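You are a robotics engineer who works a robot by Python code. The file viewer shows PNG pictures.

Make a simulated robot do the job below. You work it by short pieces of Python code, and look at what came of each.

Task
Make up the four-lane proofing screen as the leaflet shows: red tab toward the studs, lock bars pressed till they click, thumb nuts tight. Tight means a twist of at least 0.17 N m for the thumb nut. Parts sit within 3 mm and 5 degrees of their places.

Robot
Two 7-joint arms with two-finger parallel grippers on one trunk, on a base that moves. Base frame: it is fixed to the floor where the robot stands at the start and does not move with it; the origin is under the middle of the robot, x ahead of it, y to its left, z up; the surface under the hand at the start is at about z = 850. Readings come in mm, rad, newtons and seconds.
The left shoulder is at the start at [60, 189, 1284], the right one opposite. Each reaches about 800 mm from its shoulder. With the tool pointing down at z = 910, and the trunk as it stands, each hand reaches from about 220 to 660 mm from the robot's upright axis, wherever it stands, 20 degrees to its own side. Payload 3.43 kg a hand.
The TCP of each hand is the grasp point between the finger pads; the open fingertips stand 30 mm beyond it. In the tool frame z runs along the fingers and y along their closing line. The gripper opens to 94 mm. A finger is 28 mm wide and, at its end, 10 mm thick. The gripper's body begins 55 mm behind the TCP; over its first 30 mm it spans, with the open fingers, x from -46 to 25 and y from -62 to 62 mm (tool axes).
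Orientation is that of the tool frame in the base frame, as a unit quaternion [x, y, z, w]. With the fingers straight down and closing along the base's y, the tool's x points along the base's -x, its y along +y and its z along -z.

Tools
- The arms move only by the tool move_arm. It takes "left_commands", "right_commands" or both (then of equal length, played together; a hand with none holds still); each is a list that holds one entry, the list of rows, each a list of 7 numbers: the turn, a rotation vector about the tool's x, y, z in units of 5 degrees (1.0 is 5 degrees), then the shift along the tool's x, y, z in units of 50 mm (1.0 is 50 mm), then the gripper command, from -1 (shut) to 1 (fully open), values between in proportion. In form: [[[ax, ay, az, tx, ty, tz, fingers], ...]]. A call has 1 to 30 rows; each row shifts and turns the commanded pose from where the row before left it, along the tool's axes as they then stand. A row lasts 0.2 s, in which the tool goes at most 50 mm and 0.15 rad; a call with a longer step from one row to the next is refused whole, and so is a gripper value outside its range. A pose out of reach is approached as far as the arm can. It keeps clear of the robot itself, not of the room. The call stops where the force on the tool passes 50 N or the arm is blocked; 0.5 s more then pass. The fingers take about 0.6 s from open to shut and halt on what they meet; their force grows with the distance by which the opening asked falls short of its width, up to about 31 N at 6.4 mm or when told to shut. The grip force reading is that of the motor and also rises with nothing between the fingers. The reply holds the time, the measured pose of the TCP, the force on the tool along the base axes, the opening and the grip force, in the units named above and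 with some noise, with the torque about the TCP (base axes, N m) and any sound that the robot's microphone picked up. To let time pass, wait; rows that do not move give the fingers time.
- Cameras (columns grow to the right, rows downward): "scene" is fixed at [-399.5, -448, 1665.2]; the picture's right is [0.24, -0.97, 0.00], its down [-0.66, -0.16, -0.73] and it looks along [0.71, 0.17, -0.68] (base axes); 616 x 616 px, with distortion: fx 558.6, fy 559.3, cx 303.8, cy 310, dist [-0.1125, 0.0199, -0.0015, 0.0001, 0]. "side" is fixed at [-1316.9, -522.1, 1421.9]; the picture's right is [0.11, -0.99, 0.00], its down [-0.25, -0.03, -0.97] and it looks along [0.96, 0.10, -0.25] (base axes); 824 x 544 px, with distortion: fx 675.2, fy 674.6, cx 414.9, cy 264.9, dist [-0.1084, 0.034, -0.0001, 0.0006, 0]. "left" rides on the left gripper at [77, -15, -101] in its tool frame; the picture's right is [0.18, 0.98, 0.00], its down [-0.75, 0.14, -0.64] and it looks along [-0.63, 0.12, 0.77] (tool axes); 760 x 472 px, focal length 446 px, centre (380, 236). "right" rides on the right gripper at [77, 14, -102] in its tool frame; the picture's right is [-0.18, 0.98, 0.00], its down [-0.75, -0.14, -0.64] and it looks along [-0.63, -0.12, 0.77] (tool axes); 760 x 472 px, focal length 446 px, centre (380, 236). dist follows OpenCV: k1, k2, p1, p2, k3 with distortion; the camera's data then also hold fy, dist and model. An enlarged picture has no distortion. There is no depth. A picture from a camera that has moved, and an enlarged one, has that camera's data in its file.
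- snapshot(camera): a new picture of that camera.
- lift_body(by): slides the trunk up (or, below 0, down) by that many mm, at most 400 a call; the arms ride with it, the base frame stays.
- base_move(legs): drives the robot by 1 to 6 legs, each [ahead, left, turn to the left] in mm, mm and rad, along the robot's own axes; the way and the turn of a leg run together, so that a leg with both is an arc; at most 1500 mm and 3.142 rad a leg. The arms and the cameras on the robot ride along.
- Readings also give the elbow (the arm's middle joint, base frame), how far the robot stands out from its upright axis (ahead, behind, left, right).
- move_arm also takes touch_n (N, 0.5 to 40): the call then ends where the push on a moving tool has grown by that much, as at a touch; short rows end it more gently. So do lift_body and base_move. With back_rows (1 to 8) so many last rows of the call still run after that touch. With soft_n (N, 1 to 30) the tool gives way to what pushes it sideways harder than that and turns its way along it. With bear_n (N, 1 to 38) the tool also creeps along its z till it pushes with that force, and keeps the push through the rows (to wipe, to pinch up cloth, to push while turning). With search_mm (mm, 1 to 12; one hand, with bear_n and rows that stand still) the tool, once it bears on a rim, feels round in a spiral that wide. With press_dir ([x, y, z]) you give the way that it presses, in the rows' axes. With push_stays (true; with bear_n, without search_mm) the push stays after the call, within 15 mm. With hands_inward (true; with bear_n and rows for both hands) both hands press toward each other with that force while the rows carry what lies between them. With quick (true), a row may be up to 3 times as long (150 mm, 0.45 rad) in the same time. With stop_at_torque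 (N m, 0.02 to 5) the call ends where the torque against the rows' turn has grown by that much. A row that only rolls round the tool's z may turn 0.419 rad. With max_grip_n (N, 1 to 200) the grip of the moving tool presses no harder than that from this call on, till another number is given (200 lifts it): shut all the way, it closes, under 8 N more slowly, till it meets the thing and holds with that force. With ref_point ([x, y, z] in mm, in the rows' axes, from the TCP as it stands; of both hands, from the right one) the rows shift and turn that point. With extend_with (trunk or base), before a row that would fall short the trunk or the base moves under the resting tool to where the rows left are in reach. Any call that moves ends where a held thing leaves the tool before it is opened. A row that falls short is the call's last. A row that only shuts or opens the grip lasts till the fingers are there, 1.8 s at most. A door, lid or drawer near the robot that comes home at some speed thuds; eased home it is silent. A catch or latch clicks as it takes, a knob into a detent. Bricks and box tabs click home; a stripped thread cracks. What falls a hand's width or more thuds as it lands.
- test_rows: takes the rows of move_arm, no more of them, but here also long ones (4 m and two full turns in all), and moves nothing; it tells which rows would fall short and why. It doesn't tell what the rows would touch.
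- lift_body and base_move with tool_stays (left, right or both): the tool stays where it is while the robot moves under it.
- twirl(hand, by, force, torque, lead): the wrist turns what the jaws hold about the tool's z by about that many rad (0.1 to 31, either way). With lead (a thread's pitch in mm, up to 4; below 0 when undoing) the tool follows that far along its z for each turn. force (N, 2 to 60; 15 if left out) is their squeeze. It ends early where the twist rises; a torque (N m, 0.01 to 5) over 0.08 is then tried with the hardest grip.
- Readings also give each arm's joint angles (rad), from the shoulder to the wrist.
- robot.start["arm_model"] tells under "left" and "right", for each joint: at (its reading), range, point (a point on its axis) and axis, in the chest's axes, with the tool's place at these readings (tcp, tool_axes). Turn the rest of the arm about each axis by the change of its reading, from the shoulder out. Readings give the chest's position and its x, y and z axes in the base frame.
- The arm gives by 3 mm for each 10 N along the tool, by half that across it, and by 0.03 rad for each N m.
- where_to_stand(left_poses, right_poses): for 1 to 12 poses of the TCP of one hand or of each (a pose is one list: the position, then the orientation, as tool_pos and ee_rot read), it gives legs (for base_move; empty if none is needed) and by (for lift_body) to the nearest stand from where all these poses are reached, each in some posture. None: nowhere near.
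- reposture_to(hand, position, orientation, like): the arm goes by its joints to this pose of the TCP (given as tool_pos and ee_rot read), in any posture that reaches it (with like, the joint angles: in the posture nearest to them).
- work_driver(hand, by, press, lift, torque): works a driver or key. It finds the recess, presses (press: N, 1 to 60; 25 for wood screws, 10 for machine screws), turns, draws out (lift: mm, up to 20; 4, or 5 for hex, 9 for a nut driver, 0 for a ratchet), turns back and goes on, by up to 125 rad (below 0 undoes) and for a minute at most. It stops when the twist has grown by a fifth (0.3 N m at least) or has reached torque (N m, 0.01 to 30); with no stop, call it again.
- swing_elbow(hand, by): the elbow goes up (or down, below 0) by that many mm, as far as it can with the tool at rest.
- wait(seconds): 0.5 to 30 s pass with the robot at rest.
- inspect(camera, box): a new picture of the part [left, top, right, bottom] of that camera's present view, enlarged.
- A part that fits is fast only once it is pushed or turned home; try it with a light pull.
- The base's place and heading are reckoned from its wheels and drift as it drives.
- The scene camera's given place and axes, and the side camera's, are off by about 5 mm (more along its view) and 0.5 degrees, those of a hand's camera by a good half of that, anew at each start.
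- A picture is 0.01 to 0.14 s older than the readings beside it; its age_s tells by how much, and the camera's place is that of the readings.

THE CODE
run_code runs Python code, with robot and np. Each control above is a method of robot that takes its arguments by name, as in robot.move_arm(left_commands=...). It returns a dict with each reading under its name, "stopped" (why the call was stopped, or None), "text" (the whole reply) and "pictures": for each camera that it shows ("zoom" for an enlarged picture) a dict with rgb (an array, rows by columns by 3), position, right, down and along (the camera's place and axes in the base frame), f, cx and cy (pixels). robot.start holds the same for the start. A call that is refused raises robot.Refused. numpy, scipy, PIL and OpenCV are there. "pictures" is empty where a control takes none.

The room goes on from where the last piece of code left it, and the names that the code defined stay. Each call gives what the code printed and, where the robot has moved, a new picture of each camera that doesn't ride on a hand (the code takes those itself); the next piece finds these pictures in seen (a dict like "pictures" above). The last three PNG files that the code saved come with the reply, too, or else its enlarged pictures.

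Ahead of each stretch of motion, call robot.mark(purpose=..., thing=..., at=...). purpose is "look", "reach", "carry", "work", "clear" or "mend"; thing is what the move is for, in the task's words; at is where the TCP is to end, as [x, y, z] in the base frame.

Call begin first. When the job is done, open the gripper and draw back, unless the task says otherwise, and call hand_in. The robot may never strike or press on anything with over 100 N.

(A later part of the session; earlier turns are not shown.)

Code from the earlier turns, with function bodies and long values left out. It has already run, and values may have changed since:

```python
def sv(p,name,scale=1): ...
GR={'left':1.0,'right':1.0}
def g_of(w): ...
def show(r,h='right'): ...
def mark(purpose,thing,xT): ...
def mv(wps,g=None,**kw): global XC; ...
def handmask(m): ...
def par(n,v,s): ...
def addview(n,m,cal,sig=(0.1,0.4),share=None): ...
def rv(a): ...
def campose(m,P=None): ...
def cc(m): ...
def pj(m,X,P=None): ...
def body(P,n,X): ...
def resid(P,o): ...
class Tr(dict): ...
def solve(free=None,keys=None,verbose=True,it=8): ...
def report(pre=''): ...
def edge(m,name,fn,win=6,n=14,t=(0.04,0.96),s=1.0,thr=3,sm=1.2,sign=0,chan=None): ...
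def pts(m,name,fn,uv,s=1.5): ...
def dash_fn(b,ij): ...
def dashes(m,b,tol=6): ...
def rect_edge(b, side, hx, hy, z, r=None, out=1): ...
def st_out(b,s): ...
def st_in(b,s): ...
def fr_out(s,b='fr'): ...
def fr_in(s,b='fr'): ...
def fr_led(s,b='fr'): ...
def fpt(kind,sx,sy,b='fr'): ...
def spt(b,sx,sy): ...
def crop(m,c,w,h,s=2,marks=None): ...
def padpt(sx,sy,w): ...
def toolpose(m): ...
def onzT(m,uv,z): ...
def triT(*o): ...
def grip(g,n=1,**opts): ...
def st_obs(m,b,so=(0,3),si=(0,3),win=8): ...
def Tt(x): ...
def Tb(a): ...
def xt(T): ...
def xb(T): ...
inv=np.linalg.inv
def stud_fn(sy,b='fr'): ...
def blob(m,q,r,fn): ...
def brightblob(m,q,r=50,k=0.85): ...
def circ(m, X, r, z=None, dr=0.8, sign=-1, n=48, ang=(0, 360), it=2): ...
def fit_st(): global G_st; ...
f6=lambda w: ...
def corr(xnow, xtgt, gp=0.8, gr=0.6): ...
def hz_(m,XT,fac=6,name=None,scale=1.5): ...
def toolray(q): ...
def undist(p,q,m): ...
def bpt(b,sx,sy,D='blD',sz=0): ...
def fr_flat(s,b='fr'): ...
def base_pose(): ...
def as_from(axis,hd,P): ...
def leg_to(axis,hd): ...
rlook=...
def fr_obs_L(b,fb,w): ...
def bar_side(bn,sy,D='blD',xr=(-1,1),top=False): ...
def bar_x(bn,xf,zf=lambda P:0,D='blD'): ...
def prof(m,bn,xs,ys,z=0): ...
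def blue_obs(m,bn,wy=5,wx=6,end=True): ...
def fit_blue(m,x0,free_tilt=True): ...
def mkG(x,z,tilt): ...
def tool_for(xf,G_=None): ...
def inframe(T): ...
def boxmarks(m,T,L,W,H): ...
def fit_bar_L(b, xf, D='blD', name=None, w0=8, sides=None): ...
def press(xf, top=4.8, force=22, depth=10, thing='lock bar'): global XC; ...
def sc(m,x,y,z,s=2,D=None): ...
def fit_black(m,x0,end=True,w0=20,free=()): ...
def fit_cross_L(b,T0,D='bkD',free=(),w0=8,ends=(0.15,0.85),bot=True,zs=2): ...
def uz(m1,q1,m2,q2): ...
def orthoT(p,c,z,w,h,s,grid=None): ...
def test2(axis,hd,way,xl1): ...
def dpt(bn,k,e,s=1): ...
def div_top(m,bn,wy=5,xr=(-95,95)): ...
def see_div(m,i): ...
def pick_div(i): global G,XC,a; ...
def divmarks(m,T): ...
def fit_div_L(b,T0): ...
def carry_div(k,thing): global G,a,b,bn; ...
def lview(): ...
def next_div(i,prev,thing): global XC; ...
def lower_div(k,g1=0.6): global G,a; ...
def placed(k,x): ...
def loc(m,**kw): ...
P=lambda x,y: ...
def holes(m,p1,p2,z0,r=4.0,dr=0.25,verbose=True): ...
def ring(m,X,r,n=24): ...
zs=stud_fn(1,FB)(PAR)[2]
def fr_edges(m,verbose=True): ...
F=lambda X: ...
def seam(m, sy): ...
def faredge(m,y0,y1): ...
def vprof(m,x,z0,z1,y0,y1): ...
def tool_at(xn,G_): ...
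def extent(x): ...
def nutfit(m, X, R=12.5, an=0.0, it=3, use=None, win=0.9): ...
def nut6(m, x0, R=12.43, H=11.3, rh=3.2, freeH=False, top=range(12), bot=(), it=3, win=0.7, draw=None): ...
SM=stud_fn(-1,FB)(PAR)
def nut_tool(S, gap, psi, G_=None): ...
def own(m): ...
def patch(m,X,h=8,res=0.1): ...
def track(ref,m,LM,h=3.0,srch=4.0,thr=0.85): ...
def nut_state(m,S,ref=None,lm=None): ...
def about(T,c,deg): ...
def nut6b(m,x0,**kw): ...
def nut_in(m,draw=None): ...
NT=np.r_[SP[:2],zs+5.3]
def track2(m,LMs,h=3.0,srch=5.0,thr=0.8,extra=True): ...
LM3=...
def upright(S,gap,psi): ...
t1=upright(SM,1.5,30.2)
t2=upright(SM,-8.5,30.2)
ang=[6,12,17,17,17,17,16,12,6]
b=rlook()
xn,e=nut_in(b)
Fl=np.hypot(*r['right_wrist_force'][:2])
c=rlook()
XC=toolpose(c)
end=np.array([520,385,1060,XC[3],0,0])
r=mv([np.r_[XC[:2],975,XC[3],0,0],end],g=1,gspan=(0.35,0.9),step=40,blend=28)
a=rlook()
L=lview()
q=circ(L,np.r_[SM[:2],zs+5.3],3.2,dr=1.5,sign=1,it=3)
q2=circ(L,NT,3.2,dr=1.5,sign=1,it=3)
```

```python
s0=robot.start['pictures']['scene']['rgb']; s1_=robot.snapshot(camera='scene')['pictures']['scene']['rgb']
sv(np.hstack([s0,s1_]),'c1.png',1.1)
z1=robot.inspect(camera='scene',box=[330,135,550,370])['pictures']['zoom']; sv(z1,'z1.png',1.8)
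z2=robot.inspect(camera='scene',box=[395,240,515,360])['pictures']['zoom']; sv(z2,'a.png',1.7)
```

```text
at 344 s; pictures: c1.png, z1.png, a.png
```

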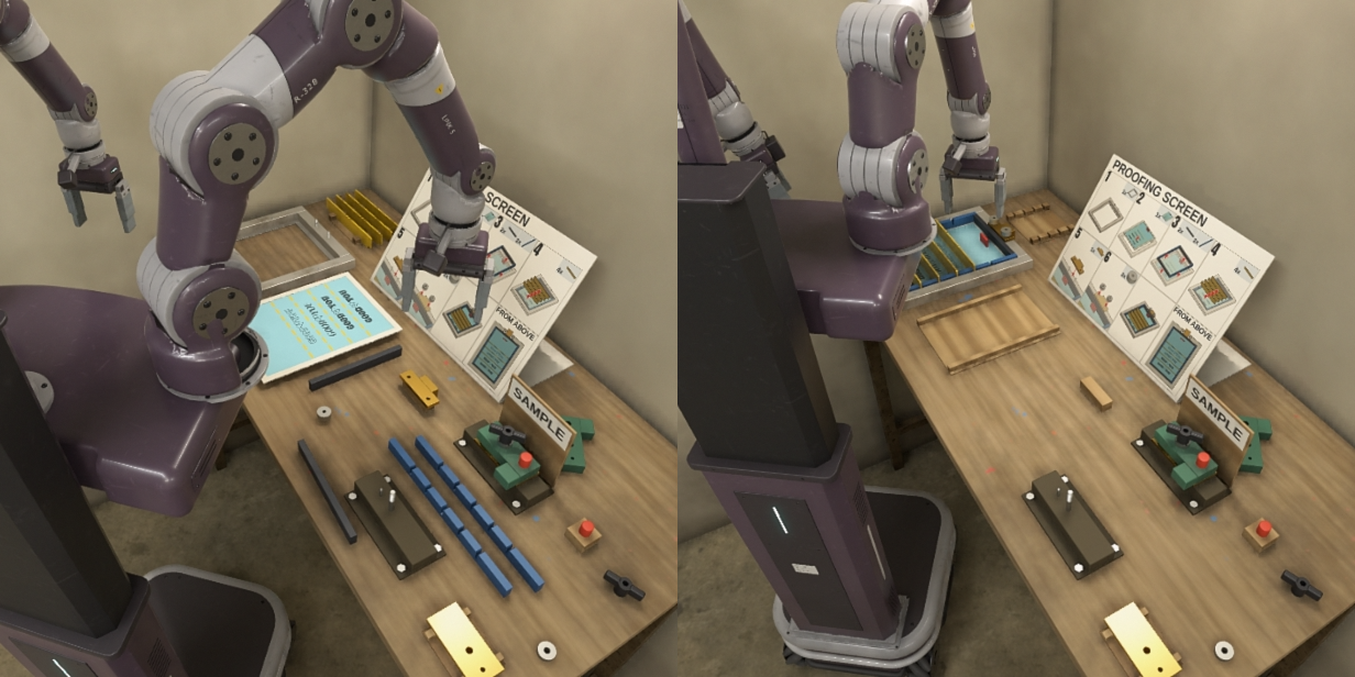

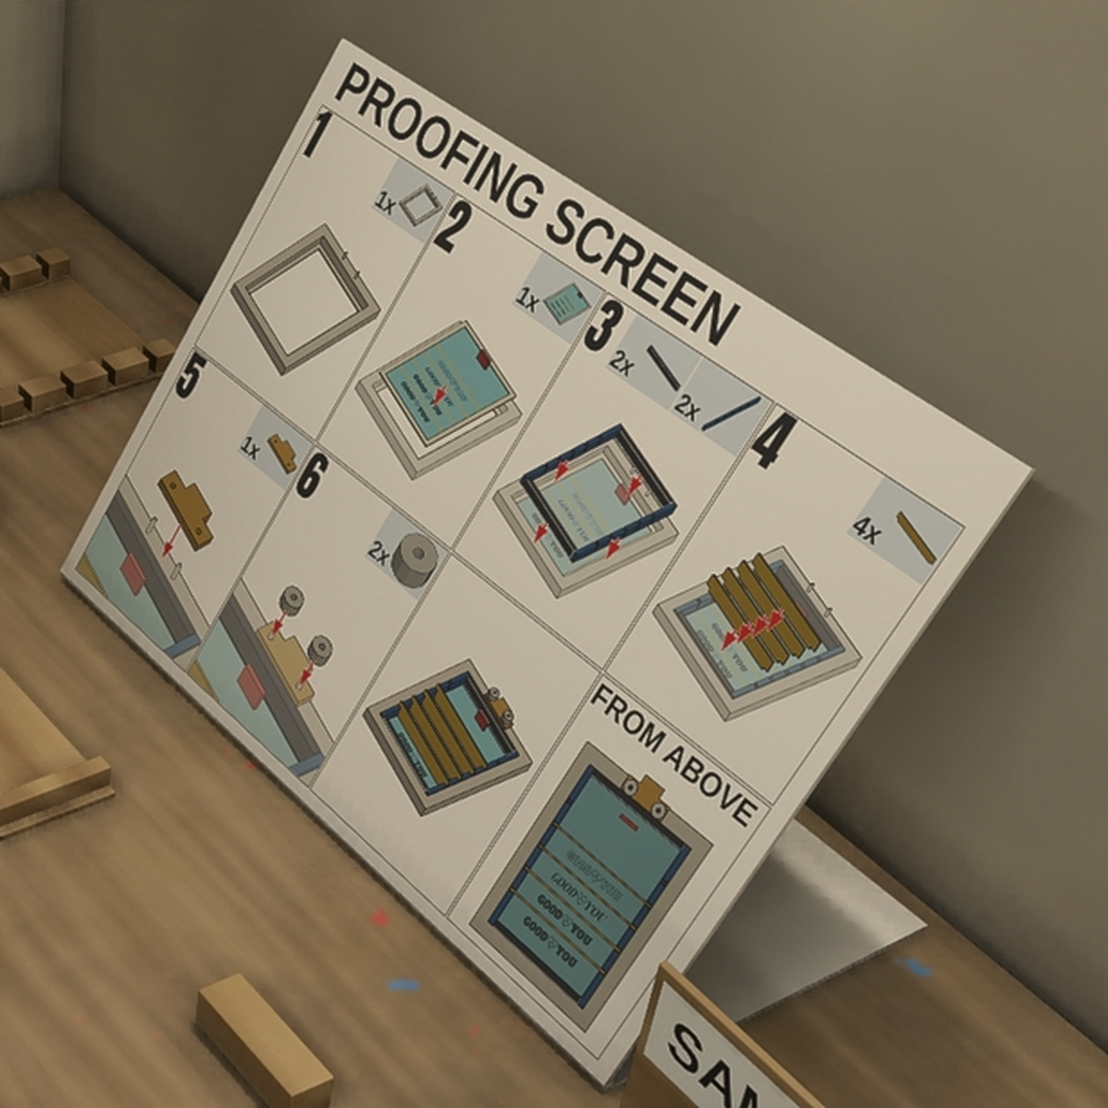

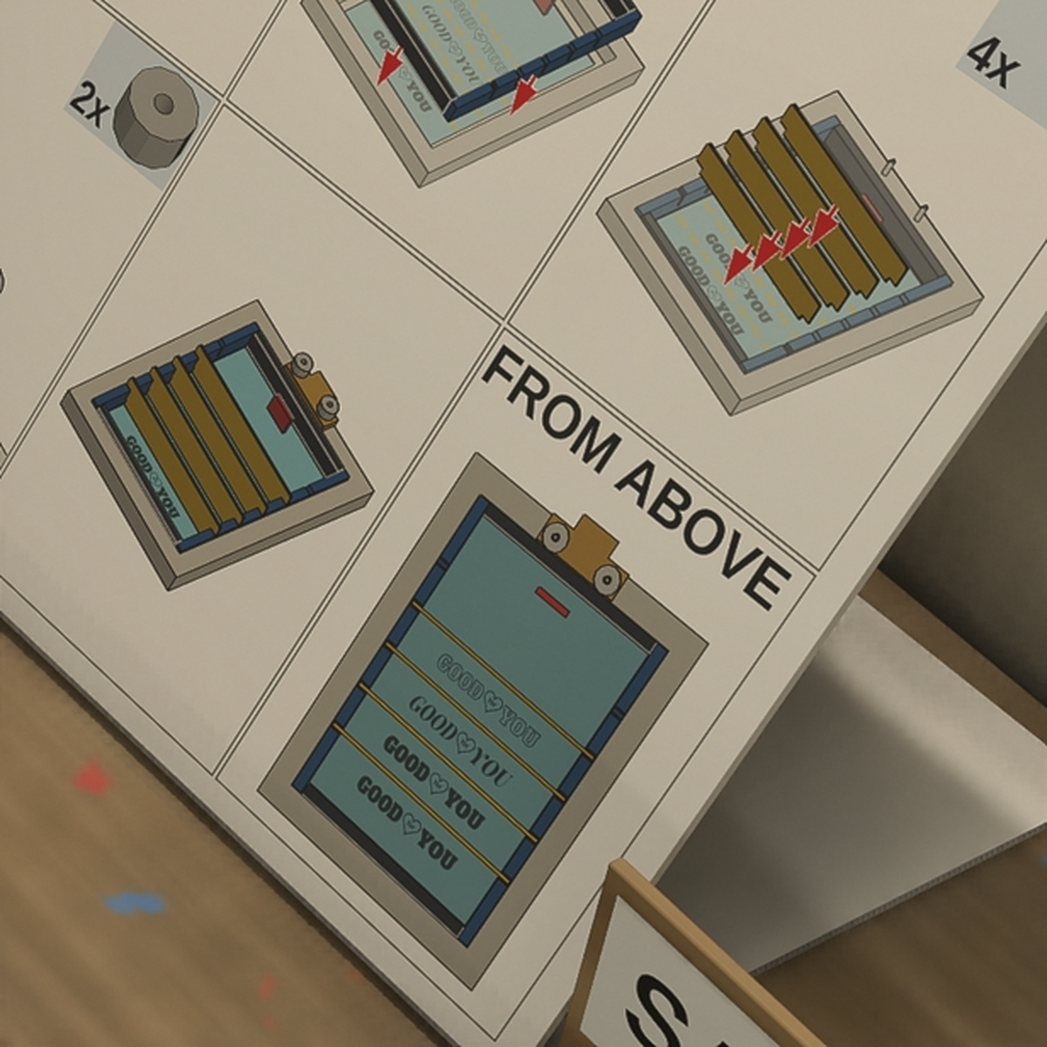

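Request:
hand_in()

```text
Handed in.
```

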